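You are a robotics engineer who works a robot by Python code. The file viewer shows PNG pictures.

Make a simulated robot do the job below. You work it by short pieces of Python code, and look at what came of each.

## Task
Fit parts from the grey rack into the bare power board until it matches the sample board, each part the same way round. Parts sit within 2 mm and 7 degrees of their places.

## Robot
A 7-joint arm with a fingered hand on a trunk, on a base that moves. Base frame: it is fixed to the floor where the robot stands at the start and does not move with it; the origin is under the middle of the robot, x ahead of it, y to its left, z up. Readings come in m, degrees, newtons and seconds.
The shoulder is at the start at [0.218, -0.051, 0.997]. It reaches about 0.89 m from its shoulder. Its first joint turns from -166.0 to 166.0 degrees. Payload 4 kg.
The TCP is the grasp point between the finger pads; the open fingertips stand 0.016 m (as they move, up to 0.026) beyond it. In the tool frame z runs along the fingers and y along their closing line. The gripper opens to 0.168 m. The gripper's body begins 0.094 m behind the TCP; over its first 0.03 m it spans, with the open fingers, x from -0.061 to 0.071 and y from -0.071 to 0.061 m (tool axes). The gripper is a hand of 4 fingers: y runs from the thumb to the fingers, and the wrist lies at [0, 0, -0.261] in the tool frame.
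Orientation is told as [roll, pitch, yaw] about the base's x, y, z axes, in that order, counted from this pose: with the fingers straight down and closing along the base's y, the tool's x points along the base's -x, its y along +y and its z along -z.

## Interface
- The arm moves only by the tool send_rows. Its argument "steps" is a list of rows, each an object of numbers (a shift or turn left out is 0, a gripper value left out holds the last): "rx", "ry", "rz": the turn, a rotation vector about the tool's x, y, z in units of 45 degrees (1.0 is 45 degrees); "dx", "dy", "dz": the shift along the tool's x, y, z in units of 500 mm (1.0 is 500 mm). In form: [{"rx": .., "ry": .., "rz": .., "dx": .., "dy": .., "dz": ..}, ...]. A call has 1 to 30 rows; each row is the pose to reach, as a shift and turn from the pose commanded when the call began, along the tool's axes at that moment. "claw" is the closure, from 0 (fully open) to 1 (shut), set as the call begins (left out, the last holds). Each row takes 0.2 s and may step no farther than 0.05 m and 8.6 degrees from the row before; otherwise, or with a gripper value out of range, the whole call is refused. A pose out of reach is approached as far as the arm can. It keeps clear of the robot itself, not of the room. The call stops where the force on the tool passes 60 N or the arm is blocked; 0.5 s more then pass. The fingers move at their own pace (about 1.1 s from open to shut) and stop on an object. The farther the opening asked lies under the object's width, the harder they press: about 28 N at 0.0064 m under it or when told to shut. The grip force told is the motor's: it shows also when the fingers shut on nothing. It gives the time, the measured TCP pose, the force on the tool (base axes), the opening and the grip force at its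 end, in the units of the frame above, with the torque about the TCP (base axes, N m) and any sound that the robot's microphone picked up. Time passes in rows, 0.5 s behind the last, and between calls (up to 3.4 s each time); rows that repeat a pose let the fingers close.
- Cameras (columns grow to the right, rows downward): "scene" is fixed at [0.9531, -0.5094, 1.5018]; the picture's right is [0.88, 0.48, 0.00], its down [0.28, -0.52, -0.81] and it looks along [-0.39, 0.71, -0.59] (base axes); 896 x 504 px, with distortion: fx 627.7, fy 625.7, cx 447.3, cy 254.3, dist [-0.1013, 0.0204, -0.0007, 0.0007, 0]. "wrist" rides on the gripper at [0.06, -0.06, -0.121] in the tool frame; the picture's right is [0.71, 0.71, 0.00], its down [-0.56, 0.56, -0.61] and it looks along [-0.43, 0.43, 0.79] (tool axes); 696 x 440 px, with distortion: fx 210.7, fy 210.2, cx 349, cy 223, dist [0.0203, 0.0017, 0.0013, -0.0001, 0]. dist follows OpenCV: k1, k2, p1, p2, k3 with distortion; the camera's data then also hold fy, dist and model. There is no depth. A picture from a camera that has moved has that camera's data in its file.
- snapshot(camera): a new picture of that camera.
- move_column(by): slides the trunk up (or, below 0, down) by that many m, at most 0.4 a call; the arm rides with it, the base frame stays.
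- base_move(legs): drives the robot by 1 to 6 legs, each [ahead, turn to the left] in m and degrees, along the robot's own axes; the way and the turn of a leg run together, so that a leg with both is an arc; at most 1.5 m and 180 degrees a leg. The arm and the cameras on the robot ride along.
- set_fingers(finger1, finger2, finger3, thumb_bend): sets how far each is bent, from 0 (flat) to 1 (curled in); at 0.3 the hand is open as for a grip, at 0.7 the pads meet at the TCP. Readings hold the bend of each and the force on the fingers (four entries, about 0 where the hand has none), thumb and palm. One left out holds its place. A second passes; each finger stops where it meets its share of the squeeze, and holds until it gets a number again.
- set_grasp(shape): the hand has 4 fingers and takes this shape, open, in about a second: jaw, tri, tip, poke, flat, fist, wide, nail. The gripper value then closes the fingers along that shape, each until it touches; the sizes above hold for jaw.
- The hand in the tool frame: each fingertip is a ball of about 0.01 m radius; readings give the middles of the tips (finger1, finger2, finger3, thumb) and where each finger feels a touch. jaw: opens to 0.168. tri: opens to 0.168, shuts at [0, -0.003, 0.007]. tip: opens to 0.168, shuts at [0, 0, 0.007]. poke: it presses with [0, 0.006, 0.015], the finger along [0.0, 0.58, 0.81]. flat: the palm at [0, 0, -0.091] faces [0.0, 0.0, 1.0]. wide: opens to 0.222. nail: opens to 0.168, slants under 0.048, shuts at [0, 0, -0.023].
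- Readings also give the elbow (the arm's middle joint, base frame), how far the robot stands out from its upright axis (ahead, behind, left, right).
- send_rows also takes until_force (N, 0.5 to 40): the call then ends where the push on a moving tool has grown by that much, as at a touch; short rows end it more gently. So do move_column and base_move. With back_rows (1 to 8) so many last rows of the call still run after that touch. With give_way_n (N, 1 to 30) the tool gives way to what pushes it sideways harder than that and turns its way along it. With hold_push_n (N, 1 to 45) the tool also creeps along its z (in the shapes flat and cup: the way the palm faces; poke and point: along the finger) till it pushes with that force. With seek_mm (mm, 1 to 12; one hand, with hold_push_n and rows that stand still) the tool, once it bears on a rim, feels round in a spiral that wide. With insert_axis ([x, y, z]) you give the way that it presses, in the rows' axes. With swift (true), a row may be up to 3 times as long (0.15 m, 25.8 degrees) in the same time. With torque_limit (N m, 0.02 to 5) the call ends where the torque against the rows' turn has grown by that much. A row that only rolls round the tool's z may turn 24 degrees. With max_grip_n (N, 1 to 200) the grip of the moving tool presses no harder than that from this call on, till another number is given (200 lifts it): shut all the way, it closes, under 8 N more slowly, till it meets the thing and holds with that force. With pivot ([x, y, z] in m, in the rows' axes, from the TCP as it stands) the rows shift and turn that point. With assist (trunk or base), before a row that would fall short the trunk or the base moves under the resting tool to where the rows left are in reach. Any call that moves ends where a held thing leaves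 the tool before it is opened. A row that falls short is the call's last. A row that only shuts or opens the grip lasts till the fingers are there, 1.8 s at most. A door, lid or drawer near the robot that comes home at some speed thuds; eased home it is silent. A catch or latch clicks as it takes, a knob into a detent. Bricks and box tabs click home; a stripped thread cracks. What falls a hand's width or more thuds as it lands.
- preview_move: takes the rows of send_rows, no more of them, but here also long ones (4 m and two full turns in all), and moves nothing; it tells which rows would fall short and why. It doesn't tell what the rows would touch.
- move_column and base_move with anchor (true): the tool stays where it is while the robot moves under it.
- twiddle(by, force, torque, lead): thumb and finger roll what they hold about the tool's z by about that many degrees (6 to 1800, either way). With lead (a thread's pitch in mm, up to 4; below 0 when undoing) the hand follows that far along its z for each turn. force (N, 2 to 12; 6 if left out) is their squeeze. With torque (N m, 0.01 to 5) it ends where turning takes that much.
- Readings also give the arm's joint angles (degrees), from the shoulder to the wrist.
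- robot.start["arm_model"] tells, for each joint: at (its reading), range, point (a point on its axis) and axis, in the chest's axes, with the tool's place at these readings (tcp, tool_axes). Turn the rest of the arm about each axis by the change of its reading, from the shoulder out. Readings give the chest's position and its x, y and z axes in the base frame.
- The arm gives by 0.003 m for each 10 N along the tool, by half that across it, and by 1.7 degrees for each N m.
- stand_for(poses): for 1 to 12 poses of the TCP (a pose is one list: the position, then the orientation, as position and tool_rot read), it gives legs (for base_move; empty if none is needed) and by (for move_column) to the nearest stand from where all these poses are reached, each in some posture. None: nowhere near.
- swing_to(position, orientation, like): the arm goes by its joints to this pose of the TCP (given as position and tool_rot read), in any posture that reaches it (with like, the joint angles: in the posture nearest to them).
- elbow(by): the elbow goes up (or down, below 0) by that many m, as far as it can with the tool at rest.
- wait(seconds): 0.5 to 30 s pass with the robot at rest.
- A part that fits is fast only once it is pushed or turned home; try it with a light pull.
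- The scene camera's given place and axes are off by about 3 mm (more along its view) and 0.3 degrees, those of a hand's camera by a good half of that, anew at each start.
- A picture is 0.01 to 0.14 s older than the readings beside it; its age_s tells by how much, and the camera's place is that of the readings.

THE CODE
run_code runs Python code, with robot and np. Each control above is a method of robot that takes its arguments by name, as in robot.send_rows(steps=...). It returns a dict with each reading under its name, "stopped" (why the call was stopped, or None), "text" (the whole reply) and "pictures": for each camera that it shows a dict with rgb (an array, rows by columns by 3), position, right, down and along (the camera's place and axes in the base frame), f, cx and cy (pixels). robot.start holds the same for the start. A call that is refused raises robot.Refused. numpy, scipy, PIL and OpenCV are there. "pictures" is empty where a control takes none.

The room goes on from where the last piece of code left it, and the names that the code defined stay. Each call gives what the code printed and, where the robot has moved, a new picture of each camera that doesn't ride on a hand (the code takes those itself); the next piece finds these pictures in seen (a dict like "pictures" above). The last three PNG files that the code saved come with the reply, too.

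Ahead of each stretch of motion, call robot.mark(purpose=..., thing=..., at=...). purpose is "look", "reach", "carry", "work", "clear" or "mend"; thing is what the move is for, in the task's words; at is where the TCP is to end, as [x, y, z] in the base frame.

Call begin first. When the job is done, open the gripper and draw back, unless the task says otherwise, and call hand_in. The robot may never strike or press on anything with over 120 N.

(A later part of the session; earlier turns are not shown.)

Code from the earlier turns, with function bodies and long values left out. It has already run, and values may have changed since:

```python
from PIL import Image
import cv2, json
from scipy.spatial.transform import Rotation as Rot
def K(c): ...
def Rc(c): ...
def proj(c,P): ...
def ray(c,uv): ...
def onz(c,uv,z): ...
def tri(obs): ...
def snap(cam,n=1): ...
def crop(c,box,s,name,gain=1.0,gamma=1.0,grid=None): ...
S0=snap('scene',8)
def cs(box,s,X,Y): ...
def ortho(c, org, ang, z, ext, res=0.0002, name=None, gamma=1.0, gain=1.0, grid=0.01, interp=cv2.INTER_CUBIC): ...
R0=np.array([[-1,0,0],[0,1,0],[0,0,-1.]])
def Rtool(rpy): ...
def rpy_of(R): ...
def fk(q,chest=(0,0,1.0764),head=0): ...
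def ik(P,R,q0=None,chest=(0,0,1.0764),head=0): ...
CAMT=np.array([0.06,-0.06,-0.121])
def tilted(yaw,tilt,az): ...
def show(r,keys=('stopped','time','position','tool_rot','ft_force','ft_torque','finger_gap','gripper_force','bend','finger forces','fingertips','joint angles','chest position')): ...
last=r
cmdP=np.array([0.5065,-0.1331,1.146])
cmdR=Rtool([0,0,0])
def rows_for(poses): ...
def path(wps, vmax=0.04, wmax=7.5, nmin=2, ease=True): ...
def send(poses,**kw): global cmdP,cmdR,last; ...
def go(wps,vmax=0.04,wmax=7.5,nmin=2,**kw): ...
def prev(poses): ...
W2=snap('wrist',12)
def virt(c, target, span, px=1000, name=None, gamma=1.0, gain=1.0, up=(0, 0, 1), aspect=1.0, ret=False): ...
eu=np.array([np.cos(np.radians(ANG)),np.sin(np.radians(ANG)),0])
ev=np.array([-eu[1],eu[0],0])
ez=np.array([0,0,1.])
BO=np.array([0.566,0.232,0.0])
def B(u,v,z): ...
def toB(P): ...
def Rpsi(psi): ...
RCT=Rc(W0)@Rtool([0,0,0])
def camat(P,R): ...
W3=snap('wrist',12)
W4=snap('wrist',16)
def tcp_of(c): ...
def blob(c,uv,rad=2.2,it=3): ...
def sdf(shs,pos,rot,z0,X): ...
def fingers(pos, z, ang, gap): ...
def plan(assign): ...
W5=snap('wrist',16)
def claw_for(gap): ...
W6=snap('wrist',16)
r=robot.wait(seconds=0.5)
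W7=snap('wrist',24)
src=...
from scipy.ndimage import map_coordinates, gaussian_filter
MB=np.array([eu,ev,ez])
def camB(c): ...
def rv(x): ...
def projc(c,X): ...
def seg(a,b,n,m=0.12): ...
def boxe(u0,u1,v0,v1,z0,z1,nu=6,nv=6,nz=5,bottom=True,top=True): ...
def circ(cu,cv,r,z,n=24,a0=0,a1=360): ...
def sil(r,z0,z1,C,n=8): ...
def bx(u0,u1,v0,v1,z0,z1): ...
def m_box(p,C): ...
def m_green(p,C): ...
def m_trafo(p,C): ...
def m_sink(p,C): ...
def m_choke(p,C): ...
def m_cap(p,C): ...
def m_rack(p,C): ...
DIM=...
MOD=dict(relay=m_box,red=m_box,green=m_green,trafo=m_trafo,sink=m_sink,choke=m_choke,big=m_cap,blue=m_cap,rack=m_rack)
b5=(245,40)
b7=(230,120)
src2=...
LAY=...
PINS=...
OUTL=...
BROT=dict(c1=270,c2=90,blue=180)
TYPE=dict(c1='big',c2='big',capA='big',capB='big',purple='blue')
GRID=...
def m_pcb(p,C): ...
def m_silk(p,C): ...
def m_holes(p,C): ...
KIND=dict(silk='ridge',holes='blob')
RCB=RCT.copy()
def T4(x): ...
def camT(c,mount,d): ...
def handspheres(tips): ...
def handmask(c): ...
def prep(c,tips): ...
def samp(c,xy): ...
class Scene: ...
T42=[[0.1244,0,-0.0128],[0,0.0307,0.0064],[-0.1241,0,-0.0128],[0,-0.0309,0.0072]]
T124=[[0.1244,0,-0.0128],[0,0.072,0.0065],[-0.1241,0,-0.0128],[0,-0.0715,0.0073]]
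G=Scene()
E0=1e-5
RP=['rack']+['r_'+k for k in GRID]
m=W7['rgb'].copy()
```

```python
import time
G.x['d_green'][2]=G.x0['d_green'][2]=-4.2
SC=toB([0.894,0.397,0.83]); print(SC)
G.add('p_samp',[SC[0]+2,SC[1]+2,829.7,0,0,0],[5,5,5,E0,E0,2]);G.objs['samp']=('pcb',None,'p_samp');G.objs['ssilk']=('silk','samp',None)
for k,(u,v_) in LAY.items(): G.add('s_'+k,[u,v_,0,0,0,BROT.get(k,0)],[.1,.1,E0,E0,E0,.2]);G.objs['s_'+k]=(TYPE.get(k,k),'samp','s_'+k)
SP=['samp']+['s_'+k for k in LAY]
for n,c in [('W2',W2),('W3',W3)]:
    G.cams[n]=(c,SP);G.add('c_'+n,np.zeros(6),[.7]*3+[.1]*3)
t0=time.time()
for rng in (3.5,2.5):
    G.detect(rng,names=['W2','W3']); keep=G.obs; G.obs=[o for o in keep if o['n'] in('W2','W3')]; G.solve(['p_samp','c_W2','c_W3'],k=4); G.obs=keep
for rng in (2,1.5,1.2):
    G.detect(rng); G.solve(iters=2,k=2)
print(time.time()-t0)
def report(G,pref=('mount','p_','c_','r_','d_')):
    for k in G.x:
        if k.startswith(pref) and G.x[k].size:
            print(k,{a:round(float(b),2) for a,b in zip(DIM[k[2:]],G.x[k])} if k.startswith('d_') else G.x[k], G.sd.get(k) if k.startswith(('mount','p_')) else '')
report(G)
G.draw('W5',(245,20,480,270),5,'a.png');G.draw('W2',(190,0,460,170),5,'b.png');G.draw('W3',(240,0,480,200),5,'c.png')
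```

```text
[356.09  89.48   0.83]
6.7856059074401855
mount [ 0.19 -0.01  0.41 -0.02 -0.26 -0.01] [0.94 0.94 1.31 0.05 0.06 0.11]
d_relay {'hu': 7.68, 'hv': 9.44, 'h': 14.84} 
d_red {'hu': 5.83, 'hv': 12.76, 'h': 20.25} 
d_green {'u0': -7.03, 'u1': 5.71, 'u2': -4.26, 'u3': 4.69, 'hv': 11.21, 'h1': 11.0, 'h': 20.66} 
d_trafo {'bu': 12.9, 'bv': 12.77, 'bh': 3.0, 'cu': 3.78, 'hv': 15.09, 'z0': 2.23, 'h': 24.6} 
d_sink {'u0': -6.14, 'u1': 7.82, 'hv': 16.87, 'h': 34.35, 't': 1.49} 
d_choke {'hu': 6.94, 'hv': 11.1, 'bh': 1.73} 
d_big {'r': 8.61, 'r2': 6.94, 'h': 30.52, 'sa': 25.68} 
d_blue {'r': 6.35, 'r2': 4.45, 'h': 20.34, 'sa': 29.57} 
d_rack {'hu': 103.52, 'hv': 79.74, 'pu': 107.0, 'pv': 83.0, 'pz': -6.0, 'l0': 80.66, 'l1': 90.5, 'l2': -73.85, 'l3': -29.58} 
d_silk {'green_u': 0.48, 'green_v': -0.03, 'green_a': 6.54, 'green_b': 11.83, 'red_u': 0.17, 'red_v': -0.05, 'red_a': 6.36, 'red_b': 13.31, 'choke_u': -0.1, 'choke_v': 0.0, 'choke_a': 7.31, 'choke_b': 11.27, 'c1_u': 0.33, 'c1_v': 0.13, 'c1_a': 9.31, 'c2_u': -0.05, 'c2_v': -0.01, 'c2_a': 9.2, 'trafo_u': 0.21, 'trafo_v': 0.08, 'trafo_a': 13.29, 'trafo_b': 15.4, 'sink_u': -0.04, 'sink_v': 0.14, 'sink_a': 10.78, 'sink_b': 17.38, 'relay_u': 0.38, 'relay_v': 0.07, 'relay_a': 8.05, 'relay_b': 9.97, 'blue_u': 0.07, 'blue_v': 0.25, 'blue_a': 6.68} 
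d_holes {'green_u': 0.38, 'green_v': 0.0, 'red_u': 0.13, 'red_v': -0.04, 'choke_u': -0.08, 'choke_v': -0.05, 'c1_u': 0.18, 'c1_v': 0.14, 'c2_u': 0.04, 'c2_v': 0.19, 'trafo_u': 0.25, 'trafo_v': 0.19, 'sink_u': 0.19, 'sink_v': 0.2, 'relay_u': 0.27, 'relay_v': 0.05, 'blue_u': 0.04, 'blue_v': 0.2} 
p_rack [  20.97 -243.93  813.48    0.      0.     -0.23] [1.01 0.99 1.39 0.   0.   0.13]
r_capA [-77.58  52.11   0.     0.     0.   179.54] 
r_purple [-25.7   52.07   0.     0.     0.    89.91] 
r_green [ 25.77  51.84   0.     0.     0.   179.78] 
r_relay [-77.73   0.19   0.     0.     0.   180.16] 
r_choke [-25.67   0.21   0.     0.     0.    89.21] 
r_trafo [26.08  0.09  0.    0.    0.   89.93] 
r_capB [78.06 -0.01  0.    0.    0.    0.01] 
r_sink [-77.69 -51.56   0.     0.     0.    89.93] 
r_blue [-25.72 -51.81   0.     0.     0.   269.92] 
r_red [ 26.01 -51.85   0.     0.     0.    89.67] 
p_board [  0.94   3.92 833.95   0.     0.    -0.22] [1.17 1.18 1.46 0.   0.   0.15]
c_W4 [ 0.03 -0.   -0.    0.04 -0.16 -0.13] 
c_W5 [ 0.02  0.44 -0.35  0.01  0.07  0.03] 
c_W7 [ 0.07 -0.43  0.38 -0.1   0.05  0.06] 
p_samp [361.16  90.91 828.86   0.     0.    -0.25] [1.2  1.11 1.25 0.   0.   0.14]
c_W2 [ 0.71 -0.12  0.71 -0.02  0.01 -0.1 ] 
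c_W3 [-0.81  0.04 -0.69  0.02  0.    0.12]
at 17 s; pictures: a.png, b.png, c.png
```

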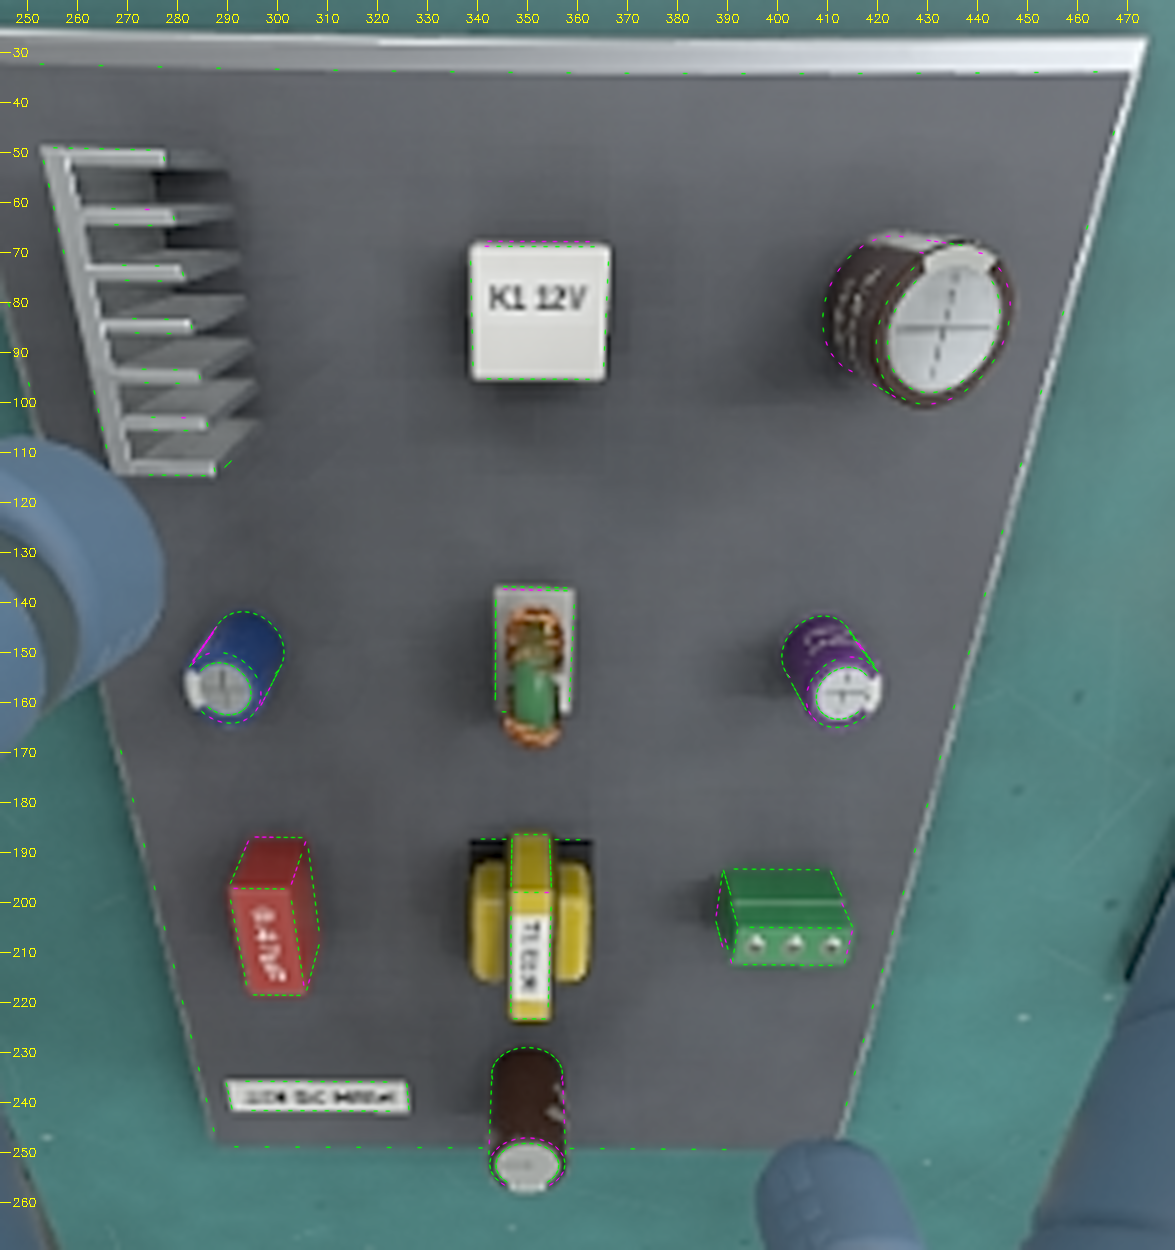

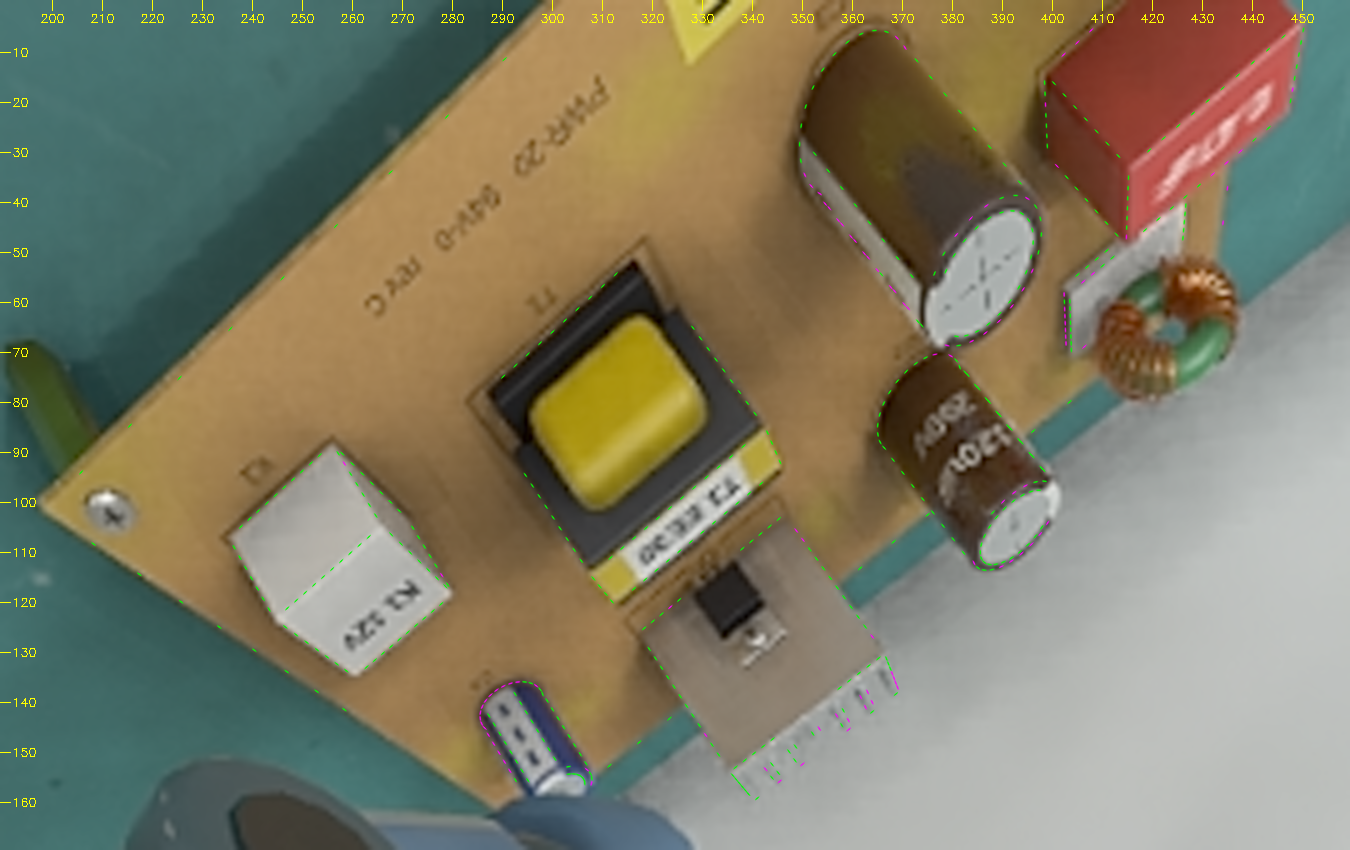

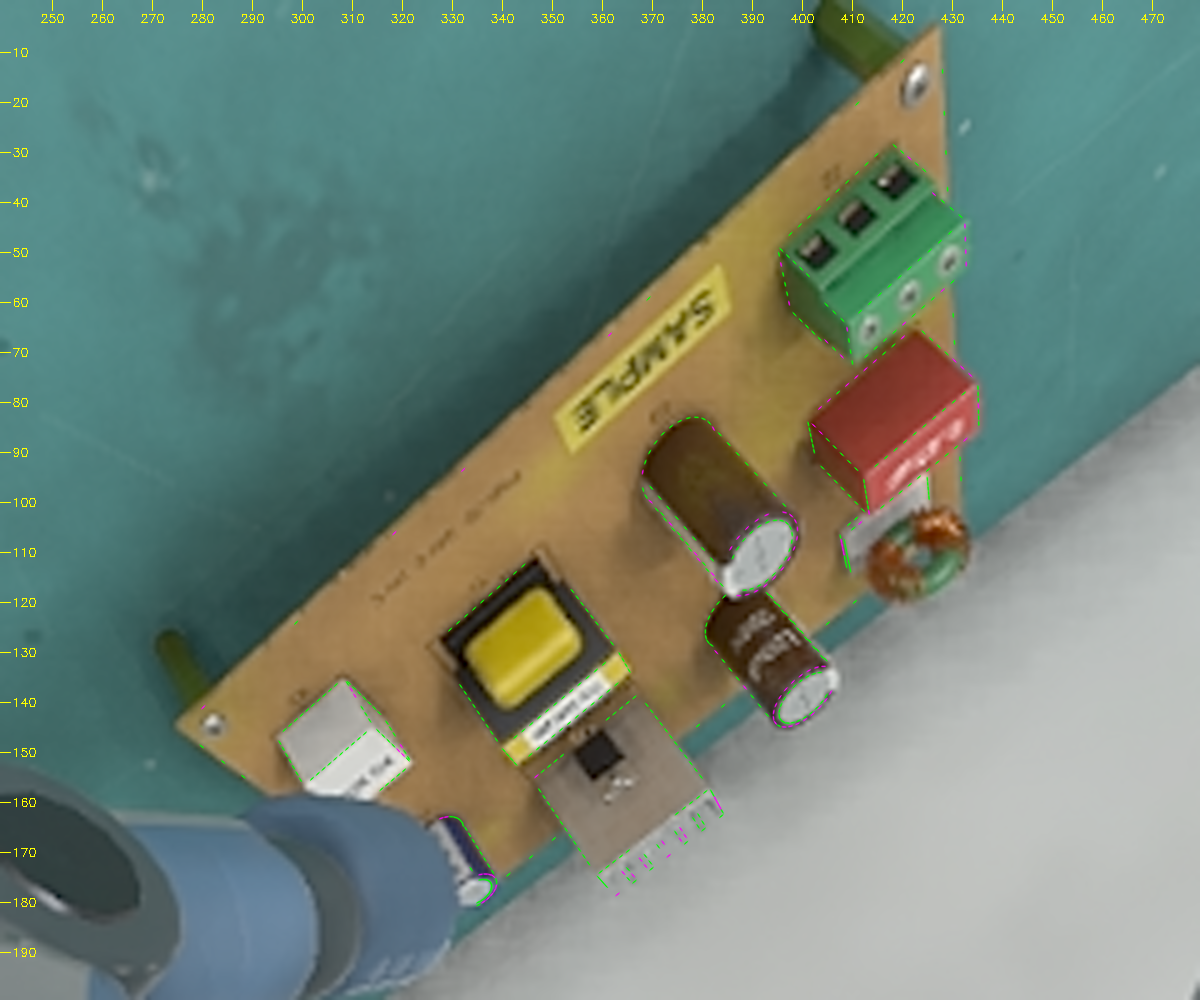

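```python
def m_pcb2(p,C): return [seg((-50,85,0),(50,85,0),12,.06)],[]
MOD['pcb2']=m_pcb2;DIM['pcb2']={};G.objs['board']=('pcb2',None,'p_board')
G.add('d_holes',np.zeros(len(DIM['holes'])),0.06)
for j,k in enumerate(DIM['silk']):
    if k.endswith(('_u','_v')): G.x0['d_silk'][j]=0;G.sig['d_silk'][j]=0.08
G.detect(1.2);G.solve(iters=3,k=2);report(G,('mount','p_','c_','d_holes','d_silk'))
MT=np.eye(4);MT[:3,:3]=RCB;MT[:3,3]=-RCB@CAMT*1000     # tool -> camera (nominal)
def toolT(G,n):
    m=np.eye(4);m[:3,:3]=rv(RCB@G.x['mount'][3:]);m[:3,3]=RCB@G.x['mount'][:3]
    return G.cam(n)@np.linalg.inv(m)@MT
def cmdT():
    T=np.eye(4);T[:3,:3]=MB@cmdR;T[:3,3]=MB@(cmdP-BO)*1000;return T
def fromT(T): return BO+MB.T@T[:3,3]/1000, MB.T@T[:3,:3]
def desc(T,tool=True):
    R=T[:3,:3]@(R0.T if tool else np.eye(3));e=Rot.from_matrix(R).as_euler('xyz',degrees=True);return np.r_[T[:3,3],e]
print('cmd',desc(cmdT()),'est',desc(toolT(G,'W7')),'blue',desc(G.pose('r_blue'),False))
off=toolT(G,'W7')[:3,3]-cmdT()[:3,3]
tg=G.pose('r_blue')[:3,3]+[0,0,15+6.3]-off;print(off,tg)
Pg=B(tg[0],tg[1],tg[2]/1000)
robot.mark(purpose='reach',thing='blue capacitor',at=[float(x) for x in Pg])
r=go([(Pg,Rpsi(-0.23))],vmax=0.009);show(r)
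def look(n,objs,N=20,sig=(.7,.1)):
    c=prep(snap('wrist',N),last['fingertips']);c['cmd']=cmdT();c['r']={k:v for k,v in last.items() if k!='pictures'}
    G.cams[n]=(c,list(objs));G.add('c_'+n,np.zeros(6),[sig[0]]*3+[sig[1]]*3);return c
def locate(n,free=(),rngs=(3,2,1.2),objs=None):
    keep=[o for o in G.obs if o['n']!=n];c,ob=G.cams[n]
    for rng in rngs:
        G.obs=[];G.detect(rng,names=[n])
        allobs=G.obs
        if objs is not None: G.obs=[o for o in G.obs if o['o'] in objs]
        G.solve(['c_'+n]+list(free),iters=3,k=2 if rng<2 else 4)
    rs=np.concatenate([G.res(o) for o in G.obs]);G.obs=keep+allobs
    return len(rs),round(float(np.median(np.abs(rs))*1.48),3)
W8=look('W8',RP);print(locate('W8'),G.x['c_W8'])
print('cmd',desc(cmdT()),'est',desc(toolT(G,'W8')))
G.draw('W8',(290,140,420,270),8,'a.png')
```

```text
mount [ 0.08 -0.11  0.41 -0.11 -0.21 -0.04] [0.94 0.94 1.31 0.05 0.06 0.11]
d_silk {'green_u': 0.12, 'green_v': -0.05, 'green_a': 6.56, 'green_b': 11.86, 'red_u': -0.0, 'red_v': -0.04, 'red_a': 6.39, 'red_b': 13.37, 'choke_u': -0.03, 'choke_v': 0.02, 'choke_a': 7.37, 'choke_b': 11.33, 'c1_u': 0.03, 'c1_v': -0.0, 'c1_a': 9.34, 'c2_u': -0.04, 'c2_v': -0.02, 'c2_a': 9.32, 'trafo_u': -0.04, 'trafo_v': -0.05, 'trafo_a': 13.33, 'trafo_b': 15.4, 'sink_u': -0.05, 'sink_v': -0.05, 'sink_a': 10.84, 'sink_b': 17.4, 'relay_u': 0.04, 'relay_v': -0.01, 'relay_a': 8.06, 'relay_b': 9.95, 'blue_u': -0.01, 'blue_v': -0.0, 'blue_a': 6.63} 
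d_holes {'green_u': 0.05, 'green_v': -0.02, 'red_u': -0.01, 'red_v': -0.01, 'choke_u': -0.02, 'choke_v': -0.02, 'c1_u': -0.03, 'c1_v': 0.02, 'c2_u': 0.0, 'c2_v': 0.04, 'trafo_u': -0.02, 'trafo_v': 0.02, 'sink_u': 0.05, 'sink_v': 0.01, 'relay_u': -0.01, 'relay_v': -0.02, 'blue_u': -0.04, 'blue_v': 0.0} 
p_rack [  21.03 -243.96  813.64    0.      0.     -0.2 ] [1.01 0.99 1.39 0.   0.   0.13]
p_board [  2.1    4.48 833.64   0.     0.    -0.22] [1.17 1.17 1.46 0.   0.   0.15]
c_W4 [ 0.   -0.01 -0.01 -0.01  0.04  0.03] 
c_W5 [ 0.01  0.44 -0.36  0.    0.01 -0.02] 
c_W7 [ 0.08 -0.43  0.39 -0.1  -0.02  0.01] 
p_samp [361.2   91.   828.95   0.     0.    -0.23] [1.2  1.11 1.25 0.   0.   0.13]
c_W2 [ 0.75 -0.12  0.71  0.01 -0.01 -0.13] 
c_W3 [-0.84  0.04 -0.68  0.04 -0.02  0.09] 
cmd [  -5.5 -295.5  862.     0.     0.     0. ] est [  -6.2  -297.39  863.21    0.06    0.17   -0.04] blue [  -4.87 -295.69  813.64    0.      0.    -90.58]
[-0.7  -1.89  1.21] [  -4.16 -293.8   833.74]
{'stopped': None, 'time': 18.6, 'position': [0.6247, -0.0552, 0.8336], 'tool_rot': [0.0, 0.1, 12.6], 'ft_force': [-0.5, 0.0, -0.9], 'ft_torque': [-0.01, 0.0, 0.01], 'finger_gap': 0.0232, 'gripper_force': 0.0, 'bend': [0.04, 0.65, 0.04, 0.65], 'finger forces': [0.0, 0.1, 0.0, 0.0, 0.1, 0.0], 'fingertips': [[0.1244, -0.0001, -0.013], [0.0001, 0.0198, 0.0062], [-0.1239, -0.0001, -0.0124], [-0.0001, -0.0201, 0.005]], 'joint angles': [98.5, -110.6, 63.3, 53.1, -0.1, 63.7, -90.3], 'chest position': [0.0796, -0.0011, 1.1049]}
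(439, 0.202) [ 0.21  0.73  0.16 -0.03  0.05  0.02]
cmd [  -4.16 -293.8   833.74    0.      0.     -0.23] est [  -4.99 -294.11  834.87    0.04    0.2    -0.05]
at 19 s; pictures: scene, a.png
```

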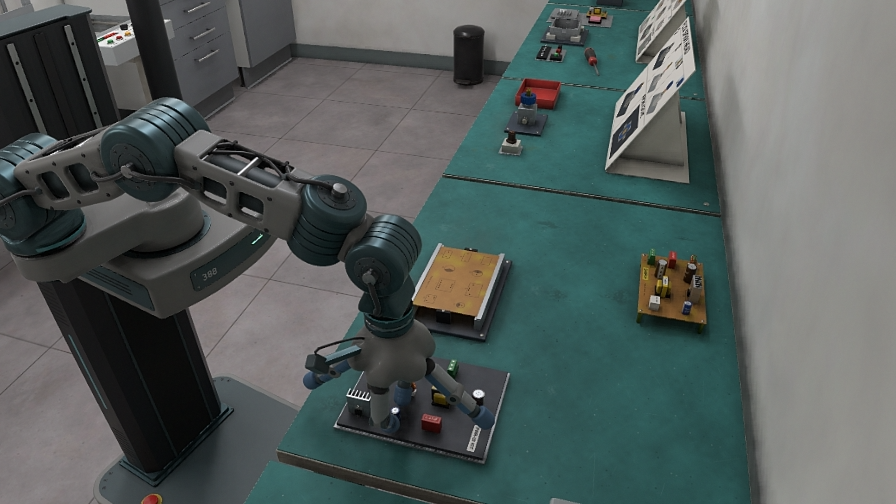

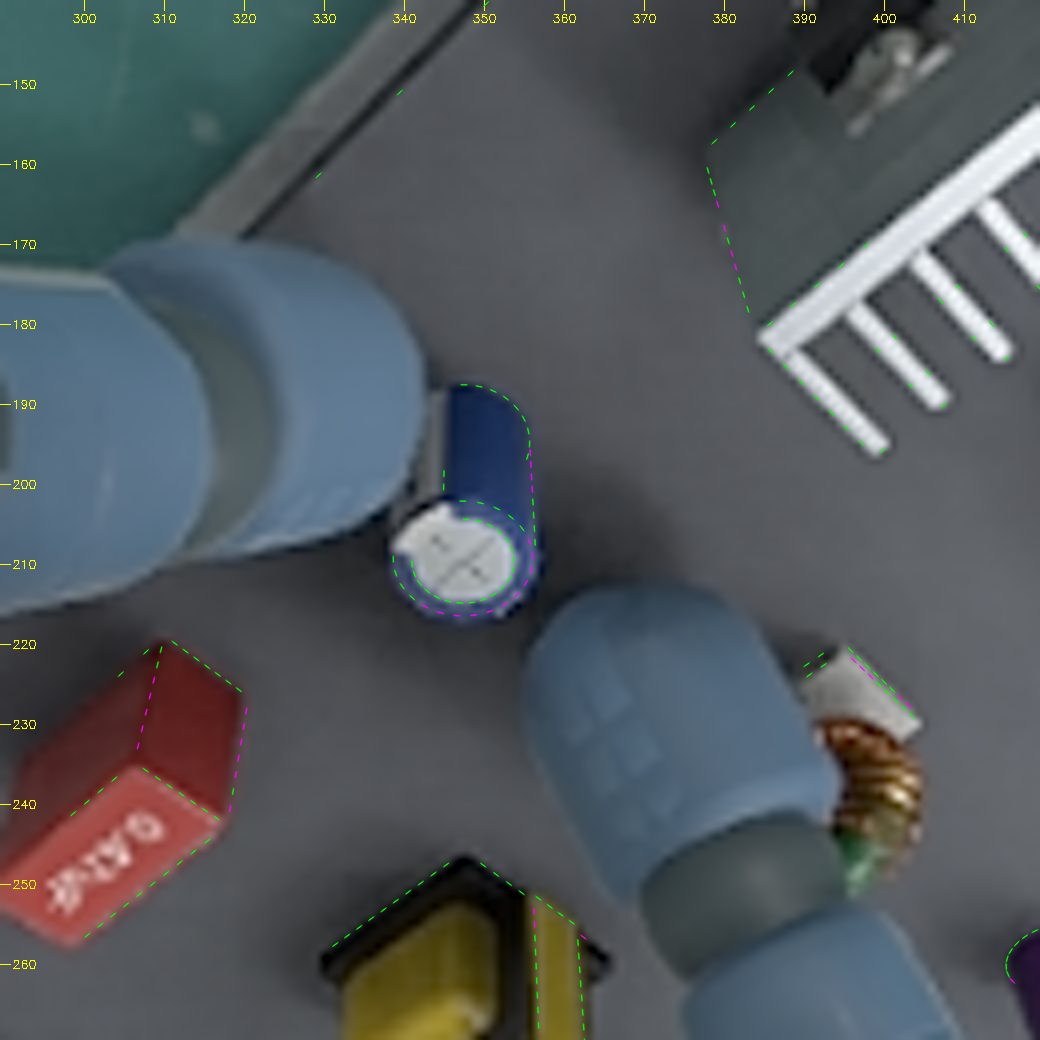

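```python
def shift(du,dv,dz=0): return cmdP+(eu*du+ev*dv+ez*dz)/1000
r=send([(shift(0,-1.2),cmdR)]);show(r)
W9=look('W9',RP);print(locate('W9'),G.x['c_W9'])
print('cmd',desc(cmdT()),'est',desc(toolT(G,'W9')))
e=toolT(G,'W9')[:2,3]-G.pose('r_blue')[:2,3];print(e)
if np.abs(e).max()<1.0:
    r=send([(cmdP,cmdR)],claw=1.0,max_grip_n=15);show(r);print(r['text'])
    W10=look('W10',RP);print(locate('W10',objs=[o for o in RP if o!='r_blue']))
    print('cmd',desc(cmdT()),'est',desc(toolT(G,'W10')))
    G.draw('W10',(290,140,420,270),8,'a.png')
```

```text
{'stopped': None, 'time': 19.1, 'position': [0.6255, -0.0558, 0.8352], 'tool_rot': [0.0, 0.1, 12.6], 'ft_force': [-0.8, -0.5, -1.0], 'ft_torque': [-0.01, 0.04, 0.02], 'finger_gap': 0.0232, 'gripper_force': 0.0, 'bend': [0.04, 0.65, 0.04, 0.65], 'finger forces': [0.0, 0.1, 0.1, 0.0, 0.1, 0.0], 'fingertips': [[0.1244, -0.0001, -0.013], [0.0001, 0.0198, 0.0062], [-0.1239, -0.0001, -0.0124], [-0.0001, -0.0201, 0.005]], 'joint angles': [98.6, -110.5, 63.3, 53.2, -0.1, 63.7, -90.5], 'chest position': [0.0797, -0.0012, 1.1049]}
(448, 0.163) [-1.06  0.08 -0.22 -0.08  0.19  0.04]
cmd [  -4.16 -295.    833.74    0.      0.     -0.23] est [  -5.12 -295.48  835.      0.07    0.2    -0.07]
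[-0.25  0.21]
{'stopped': None, 'time': 20.2, 'position': [0.6255, -0.0558, 0.8348], 'tool_rot': [0.0, 0.1, 12.6], 'ft_force': [0.3, -0.1, 0.5], 'ft_torque': [0.0, 0.02, 0.0], 'finger_gap': 0.0104, 'gripper_force': 14.9, 'bend': [0.07, 0.68, 0.07, 0.68], 'finger forces': [0.1, 10.2, 0.1, 0.1, 10.3, 0.0], 'fingertips': [[0.1209, 0.0004, -0.0107], [-0.0002, 0.014, 0.006], [-0.1212, 0.0001, -0.0095], [-0.0001, -0.0127, 0.0061]], 'joint angles': [98.6, -110.5, 63.3, 53.2, -0.1, 63.6, -90.5], 'chest position': [0.0797, -0.0011, 1.1049]}
time: 20.2
position: [0.6255, -0.0558, 0.8348]
tool_rot: [0.0, 0.1, 12.6]
ft_force: [0.3, -0.1, 0.5]
mean force: [0.14, -0.1, -0.13]
ft_torque: [0.0, 0.02, 0.0]
finger_gap: 0.0104
gripper_force: 14.9
shape: tip
bend: [0.07, 0.68, 0.07, 0.68]
finger forces: [0.1, 10.2, 0.1, 0.1, 10.3, 0.0]
fingertips: [[0.1209, 0.0004, -0.0107], [-0.0002, 0.014, 0.006], [-0.1212, 0.0001, -0.0095], [-0.0001, -0.0127, 0.0061]]
touch: [-, [0.0006, 0.0071, 0.0064], -, [0.0003, -0.006, 0.0065]]
joint angles: [98.6, -110.5, 63.3, 53.2, -0.1, 63.6, -90.5]
elbow: [0.3573, -0.113, 1.1908]
joints allow a turn about the tool's z of: [260.0, -80.0]
trunk travel left (down, up): [-0.588, 0.002]
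robot x, y, heading: [0.0802, 0.0022, 0.1]
stands out: [0.68, 0.255, 0.267, 0.267]
chest position: [0.0797, -0.0011, 1.1049]
chest axes: [[1.0, 0.0, -0.0001], [0.0, 1.0, 0.0], [0.0001, 0.0, 1.0]]
(340, 0.19)
cmd [  -4.16 -295.    833.74    0.      0.     -0.23] est [  -5.13 -295.28  834.82    0.04    0.17   -0.03]
at 20 s; pictures: scene, a.png
```

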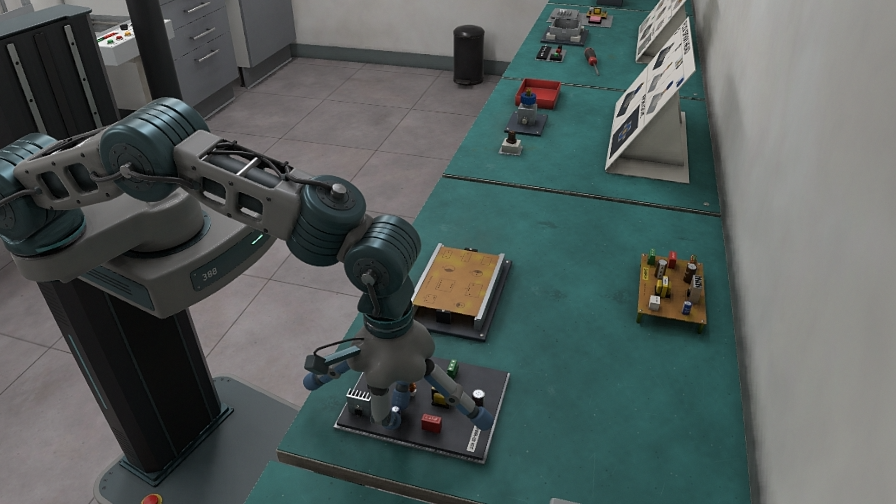

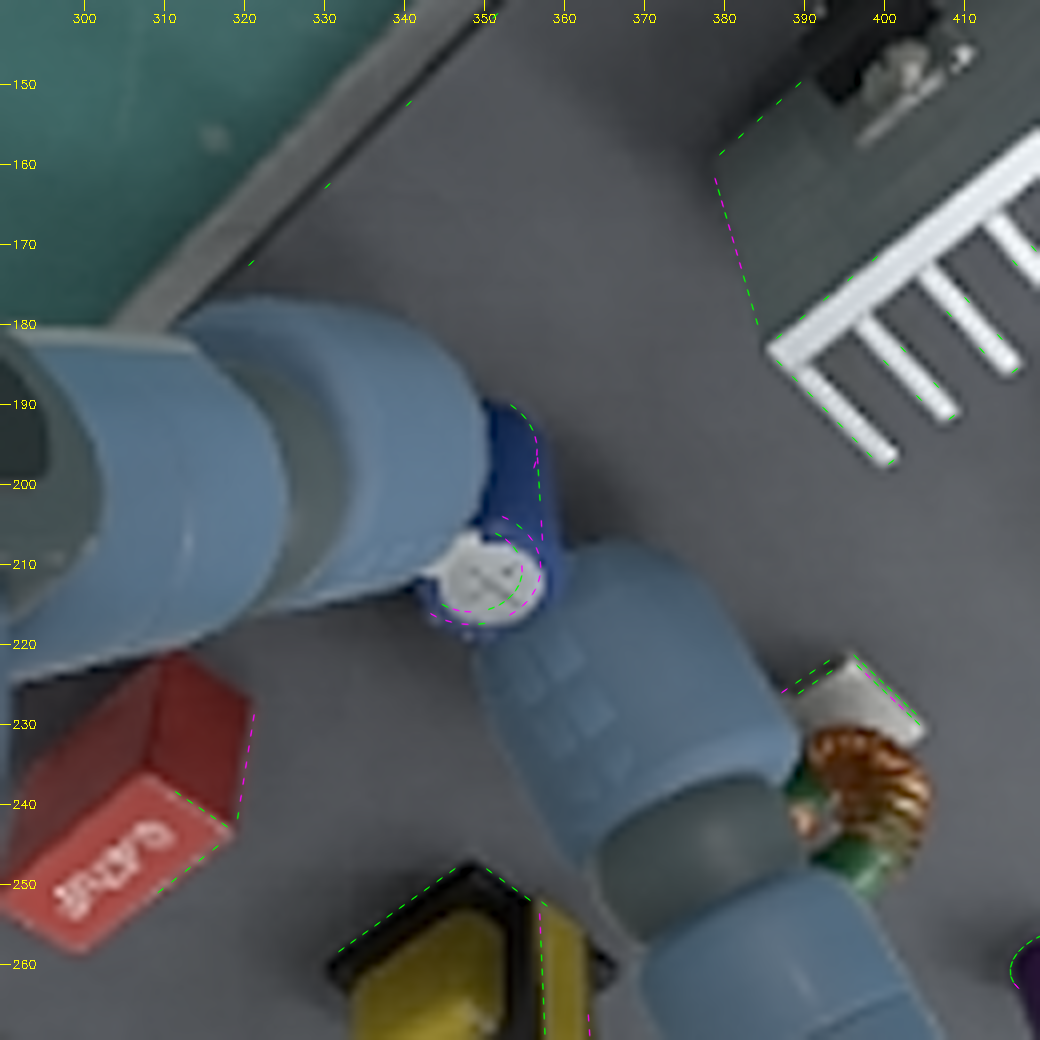

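```python
def fit_held(n,typ,x0,key=None,sig=(1,1,.5,4,4,2),rngs=(3,2,1.2,1.0),prior=None):
    # part pose in the (nominal) hand frame, z up; tool z flipped
    key=key or 'h_'+n
    G.add(key,x0,sig,x0=prior if prior is not None else x0);G.objs[key]=(typ,'cam:'+n,key)
    c,ob=G.cams[n]
    if key not in ob: ob.append(key)
    keep=[o for o in G.obs if o['n']!=n]
    for rng in rngs:
        G.obs=[];G.detect(rng,names=[n]);allobs=G.obs;G.obs=[o for o in allobs if o['o']==key]
        G.solve([key],iters=3,k=2 if rng<2 else 4)
    rs=np.concatenate([G.res(o) for o in G.obs]);G.obs=keep+allobs
    print(key,G.x[key],'sd',G.sd[key],len(rs),round(float(np.median(np.abs(rs))*1.48),3));return G.x[key].copy()
FL=np.diag([-1,1,-1,1.])
def x_of(T):
    yaw=np.degrees(np.arctan2(T[1,0]-T[0,1],T[0,0]+T[1,1]));Rz=Rot.from_euler('z',yaw,degrees=True).as_matrix()
    t=Rot.from_matrix(Rz.T@T[:3,:3]).as_rotvec(degrees=True);return np.r_[T[:3,3],t[0],t[1],yaw]
def in_hand(n,Tw): return x_of(np.linalg.inv(G.cam(n)@MT@FL)@Tw)
x0=in_hand('W10',G.pose('r_blue'));print(x0)
G.cams['W10'][1].remove('r_blue')
x1=x0.copy();x1[1]+=0.6;x1[4]+=0 ; x1[3]-=0
Tt=T4(x1)@T4([0,0,0,0,-3,0]);x1=x_of(Tt)
h=fit_held('W10','blue',x1,prior=x0,sig=(.7,.7,.3,4,4,2))
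for nm,xx in(('before',x0),('after',h)):
    print(nm,[(T4(xx)@[0,0,z,1])[:3] for z in(-4,0,15,20)])
G.draw('W10',(325,175,375,230),18,'a.png')
crop(W9,(325,175,375,230),18,'b.png',gamma=0.7,grid=10)
```

```text
[ -0.06  -0.62 -21.09  -0.03  -0.15 -90.6 ]
h_W10 [ -0.2    1.16 -20.85   0.31  -1.13 -90.59] sd [0.14 0.21 0.27 0.31 0.56 2.  ] 38 0.206
before [array([ -0.07,  -0.63, -25.09]), array([ -0.06,  -0.62, -21.09]), array([-0.06, -0.58, -6.09]), array([-0.05, -0.57, -1.09])]
after [array([ -0.18,   1.08, -24.85]), array([ -0.2 ,   1.16, -20.85]), array([-0.28,  1.46, -5.85]), array([-0.3 ,  1.56, -0.85])]
at 20 s; pictures: a.png, b.png
```

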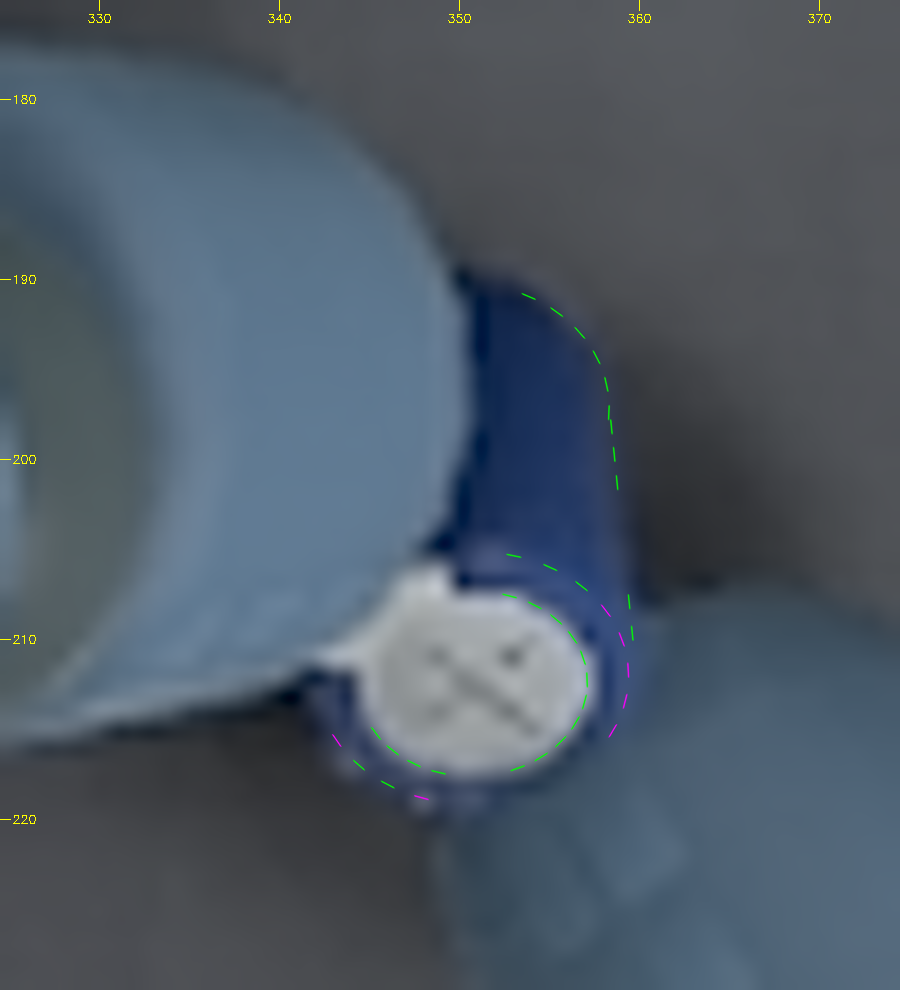

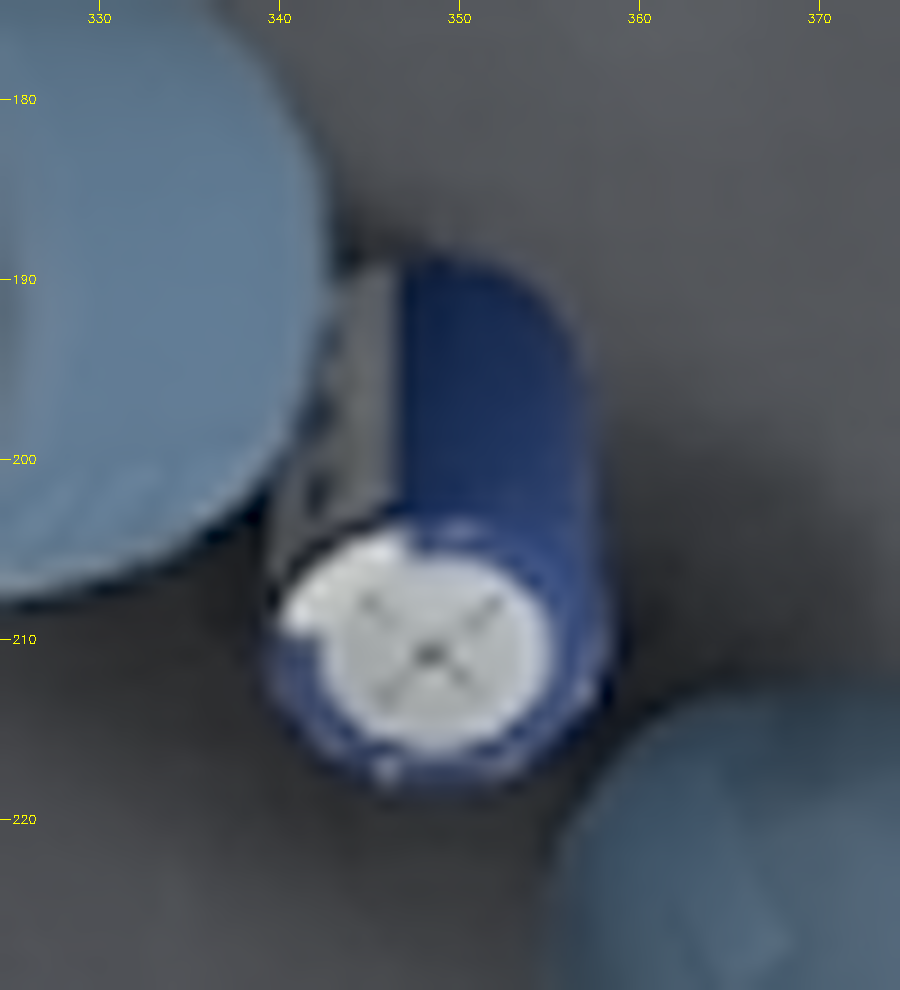

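```python
def m_cap(p,C):
    r,h=p['r'],p['h'];s=np.radians(p['sa'])
    e=[circ(0,0,r,0,28),circ(0,0,p['r2'],h,20,p['sa']+12,348-p['sa'])]+sil(r,0,h,C)
    e+=[seg((r*np.cos(s),k*r*np.sin(s),0),(r*np.cos(s),k*r*np.sin(s),h),8) for k in(1,-1)]
    e+=[seg((p['r2']*np.cos(s),k*p['r2']*np.sin(s),h),(r*np.cos(s),k*r*np.sin(s),h),2,.42) for k in(1,-1)]
    return e,[('c',0,0,r-0.3,0,h-0.3)]
MOD['big']=MOD['blue']=m_cap
G.detect(1.2);G.solve(iters=2,k=2);report(G,('mount','p_','d_big','d_blue'))
h=fit_held('W10','blue',h,prior=in_hand('W10',G.pose('r_blue'))+[0,1.5,0,0,0,0],sig=(1,1,.3,4,4,3),rngs=(1.5,1.2))
def HT(n): return G.cam(n)@MT@FL
def target_part(k,dz): return G.pose('board')@T4([LAY[k][0],LAY[k][1],dz,0,0,BROT.get(k,0)])
def cmd_from(n,Hdes):
    # command that moves the hand from where picture n shows it to Hdes (valid for small moves)
    c=G.cams[n][0];Hn=HT(n);T=c['cmd'].copy();dR=Hdes[:3,:3]@Hn[:3,:3].T
    T[:3,:3]=dR@T[:3,:3];T[:3,3]+=Hdes[:3,3]-Hn[:3,3];return T
def cmd_far(n,Hdes):
    c=G.cams[n][0];return Hdes@np.linalg.inv(HT(n))@c['cmd']
Hd=target_part('blue',13)@np.linalg.inv(T4(h));print(x_of(Hd))
Tc=cmd_far('W10',Hd);Tc[:3,:3]=MB@Rpsi(-90);print(desc(Tc))
Pe,Re=fromT(Tc)
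p0=cmdP.copy();R_=cmdR.copy()
robot.mark(purpose='carry',thing='blue capacitor to C4 on the power board',at=[float(x) for x in Pe-ez*0.013])
up=[(p0+ez*z/1000,R_) for z in(2,6,13,26)]
cP,cR=cmdP,cmdR;cmdP,cmdR=up[-1]
rest=path([(p0+ez*0.054+ev*0.02,Rpsi(-10)),(Pe+ez*0.02-ev*0.025,Rpsi(-82)),(Pe,Re)],vmax=0.035)
cmdP,cmdR=cP,cR
r=send(up+rest);show(r);print(r['text'].split('touch')[1][:80])
BOBJ=['board','silk','holes']
W11=look('W11',BOBJ);
h11=fit_held('W11','blue',h,sig=(1,1,.3,4,4,3),rngs=(2,1.2))
print(locate('W11',objs=BOBJ),G.x['c_W11'])
print('cmd',desc(cmdT()),'est',desc(toolT(G,'W11')))
def rel(key,k): return x_of(np.linalg.inv(G.pose('board')@T4([LAY[k][0],LAY[k][1],0,0,0,0]))@G.pose(key))
print(rel('h_W11','blue'))
G.draw('W11',(270,70,490,280),5,'a.png');crop(W11,(325,165,375,230),16,'b.png',gamma=0.7,grid=10)
```

```text
mount [ 0.19 -0.46  0.44 -0.18 -0.16 -0.07] [0.83 0.83 1.31 0.04 0.04 0.1 ]
d_big {'r': 8.64, 'r2': 6.96, 'h': 30.47, 'sa': 26.9} 
d_blue {'r': 6.36, 'r2': 4.46, 'h': 20.31, 'sa': 31.03} 
p_rack [  20.59 -243.9   813.19    0.      0.     -0.2 ] [0.86 0.84 1.34 0.   0.   0.11]
p_board [  1.88   4.64 833.65   0.     0.    -0.19] [1.08 1.09 1.46 0.   0.   0.14]
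p_samp [360.9   91.19 828.7    0.     0.    -0.17] [1.16 1.01 1.22 0.   0.   0.13]
h_W10 [ -0.08   1.47 -21.24   0.25  -1.08 -89.26] sd [0.15 0.21 0.29 0.35 0.54 3.  ] 24 0.137
[ 21.78 -61.58 867.86   1.08   0.26 -90.93]
[ 22.03 -62.75 867.12   0.     0.   -90.  ]
{'stopped': None, 'time': 24.3, 'position': [0.6005, 0.1755, 0.8673], 'tool_rot': [0.1, -0.2, -77.4], 'ft_force': [-0.6, -0.4, 0.5], 'ft_torque': [-0.01, -0.02, 0.03], 'finger_gap': 0.0108, 'gripper_force': 15.2, 'bend': [0.27, 0.68, 0.27, 0.68], 'finger forces': [0.0, 13.3, 0.0, 0.1, 13.3, 0.0], 'fingertips': [[0.0984, -0.0003, 0.0048], [0.0004, 0.0124, 0.006], [-0.0981, 0.0003, 0.0048], [-0.0003, -0.0123, 0.0068]], 'joint angles': [75.7, -114.5, 66.3, 41.2, 0.6, 72.4, 25.6], 'chest position': [0.0789, 0.0, 1.1091]}
: [-, [0.0004, 0.0068, 0.0068], -, [0.0009, -0.0059, 0.0063]]
joint angles: [75.
h_W11 [ -0.19   1.52 -21.2    0.02  -1.15 -89.27] sd [0.14 0.19 0.29 0.33 0.49 3.  ] 20 0.102
(156, 0.083) [-0.9   1.6   0.57 -0.04 -0.07 -0.03]
cmd [ 22.03 -62.75 867.12   0.     0.   -90.  ] est [ 20.98 -64.18 868.43  -0.09  -0.27 -89.98]
[  -1.14   -2.81   13.5     0.46   -1.08 -178.99]
at 24 s; pictures: scene, a.png, b.png
```

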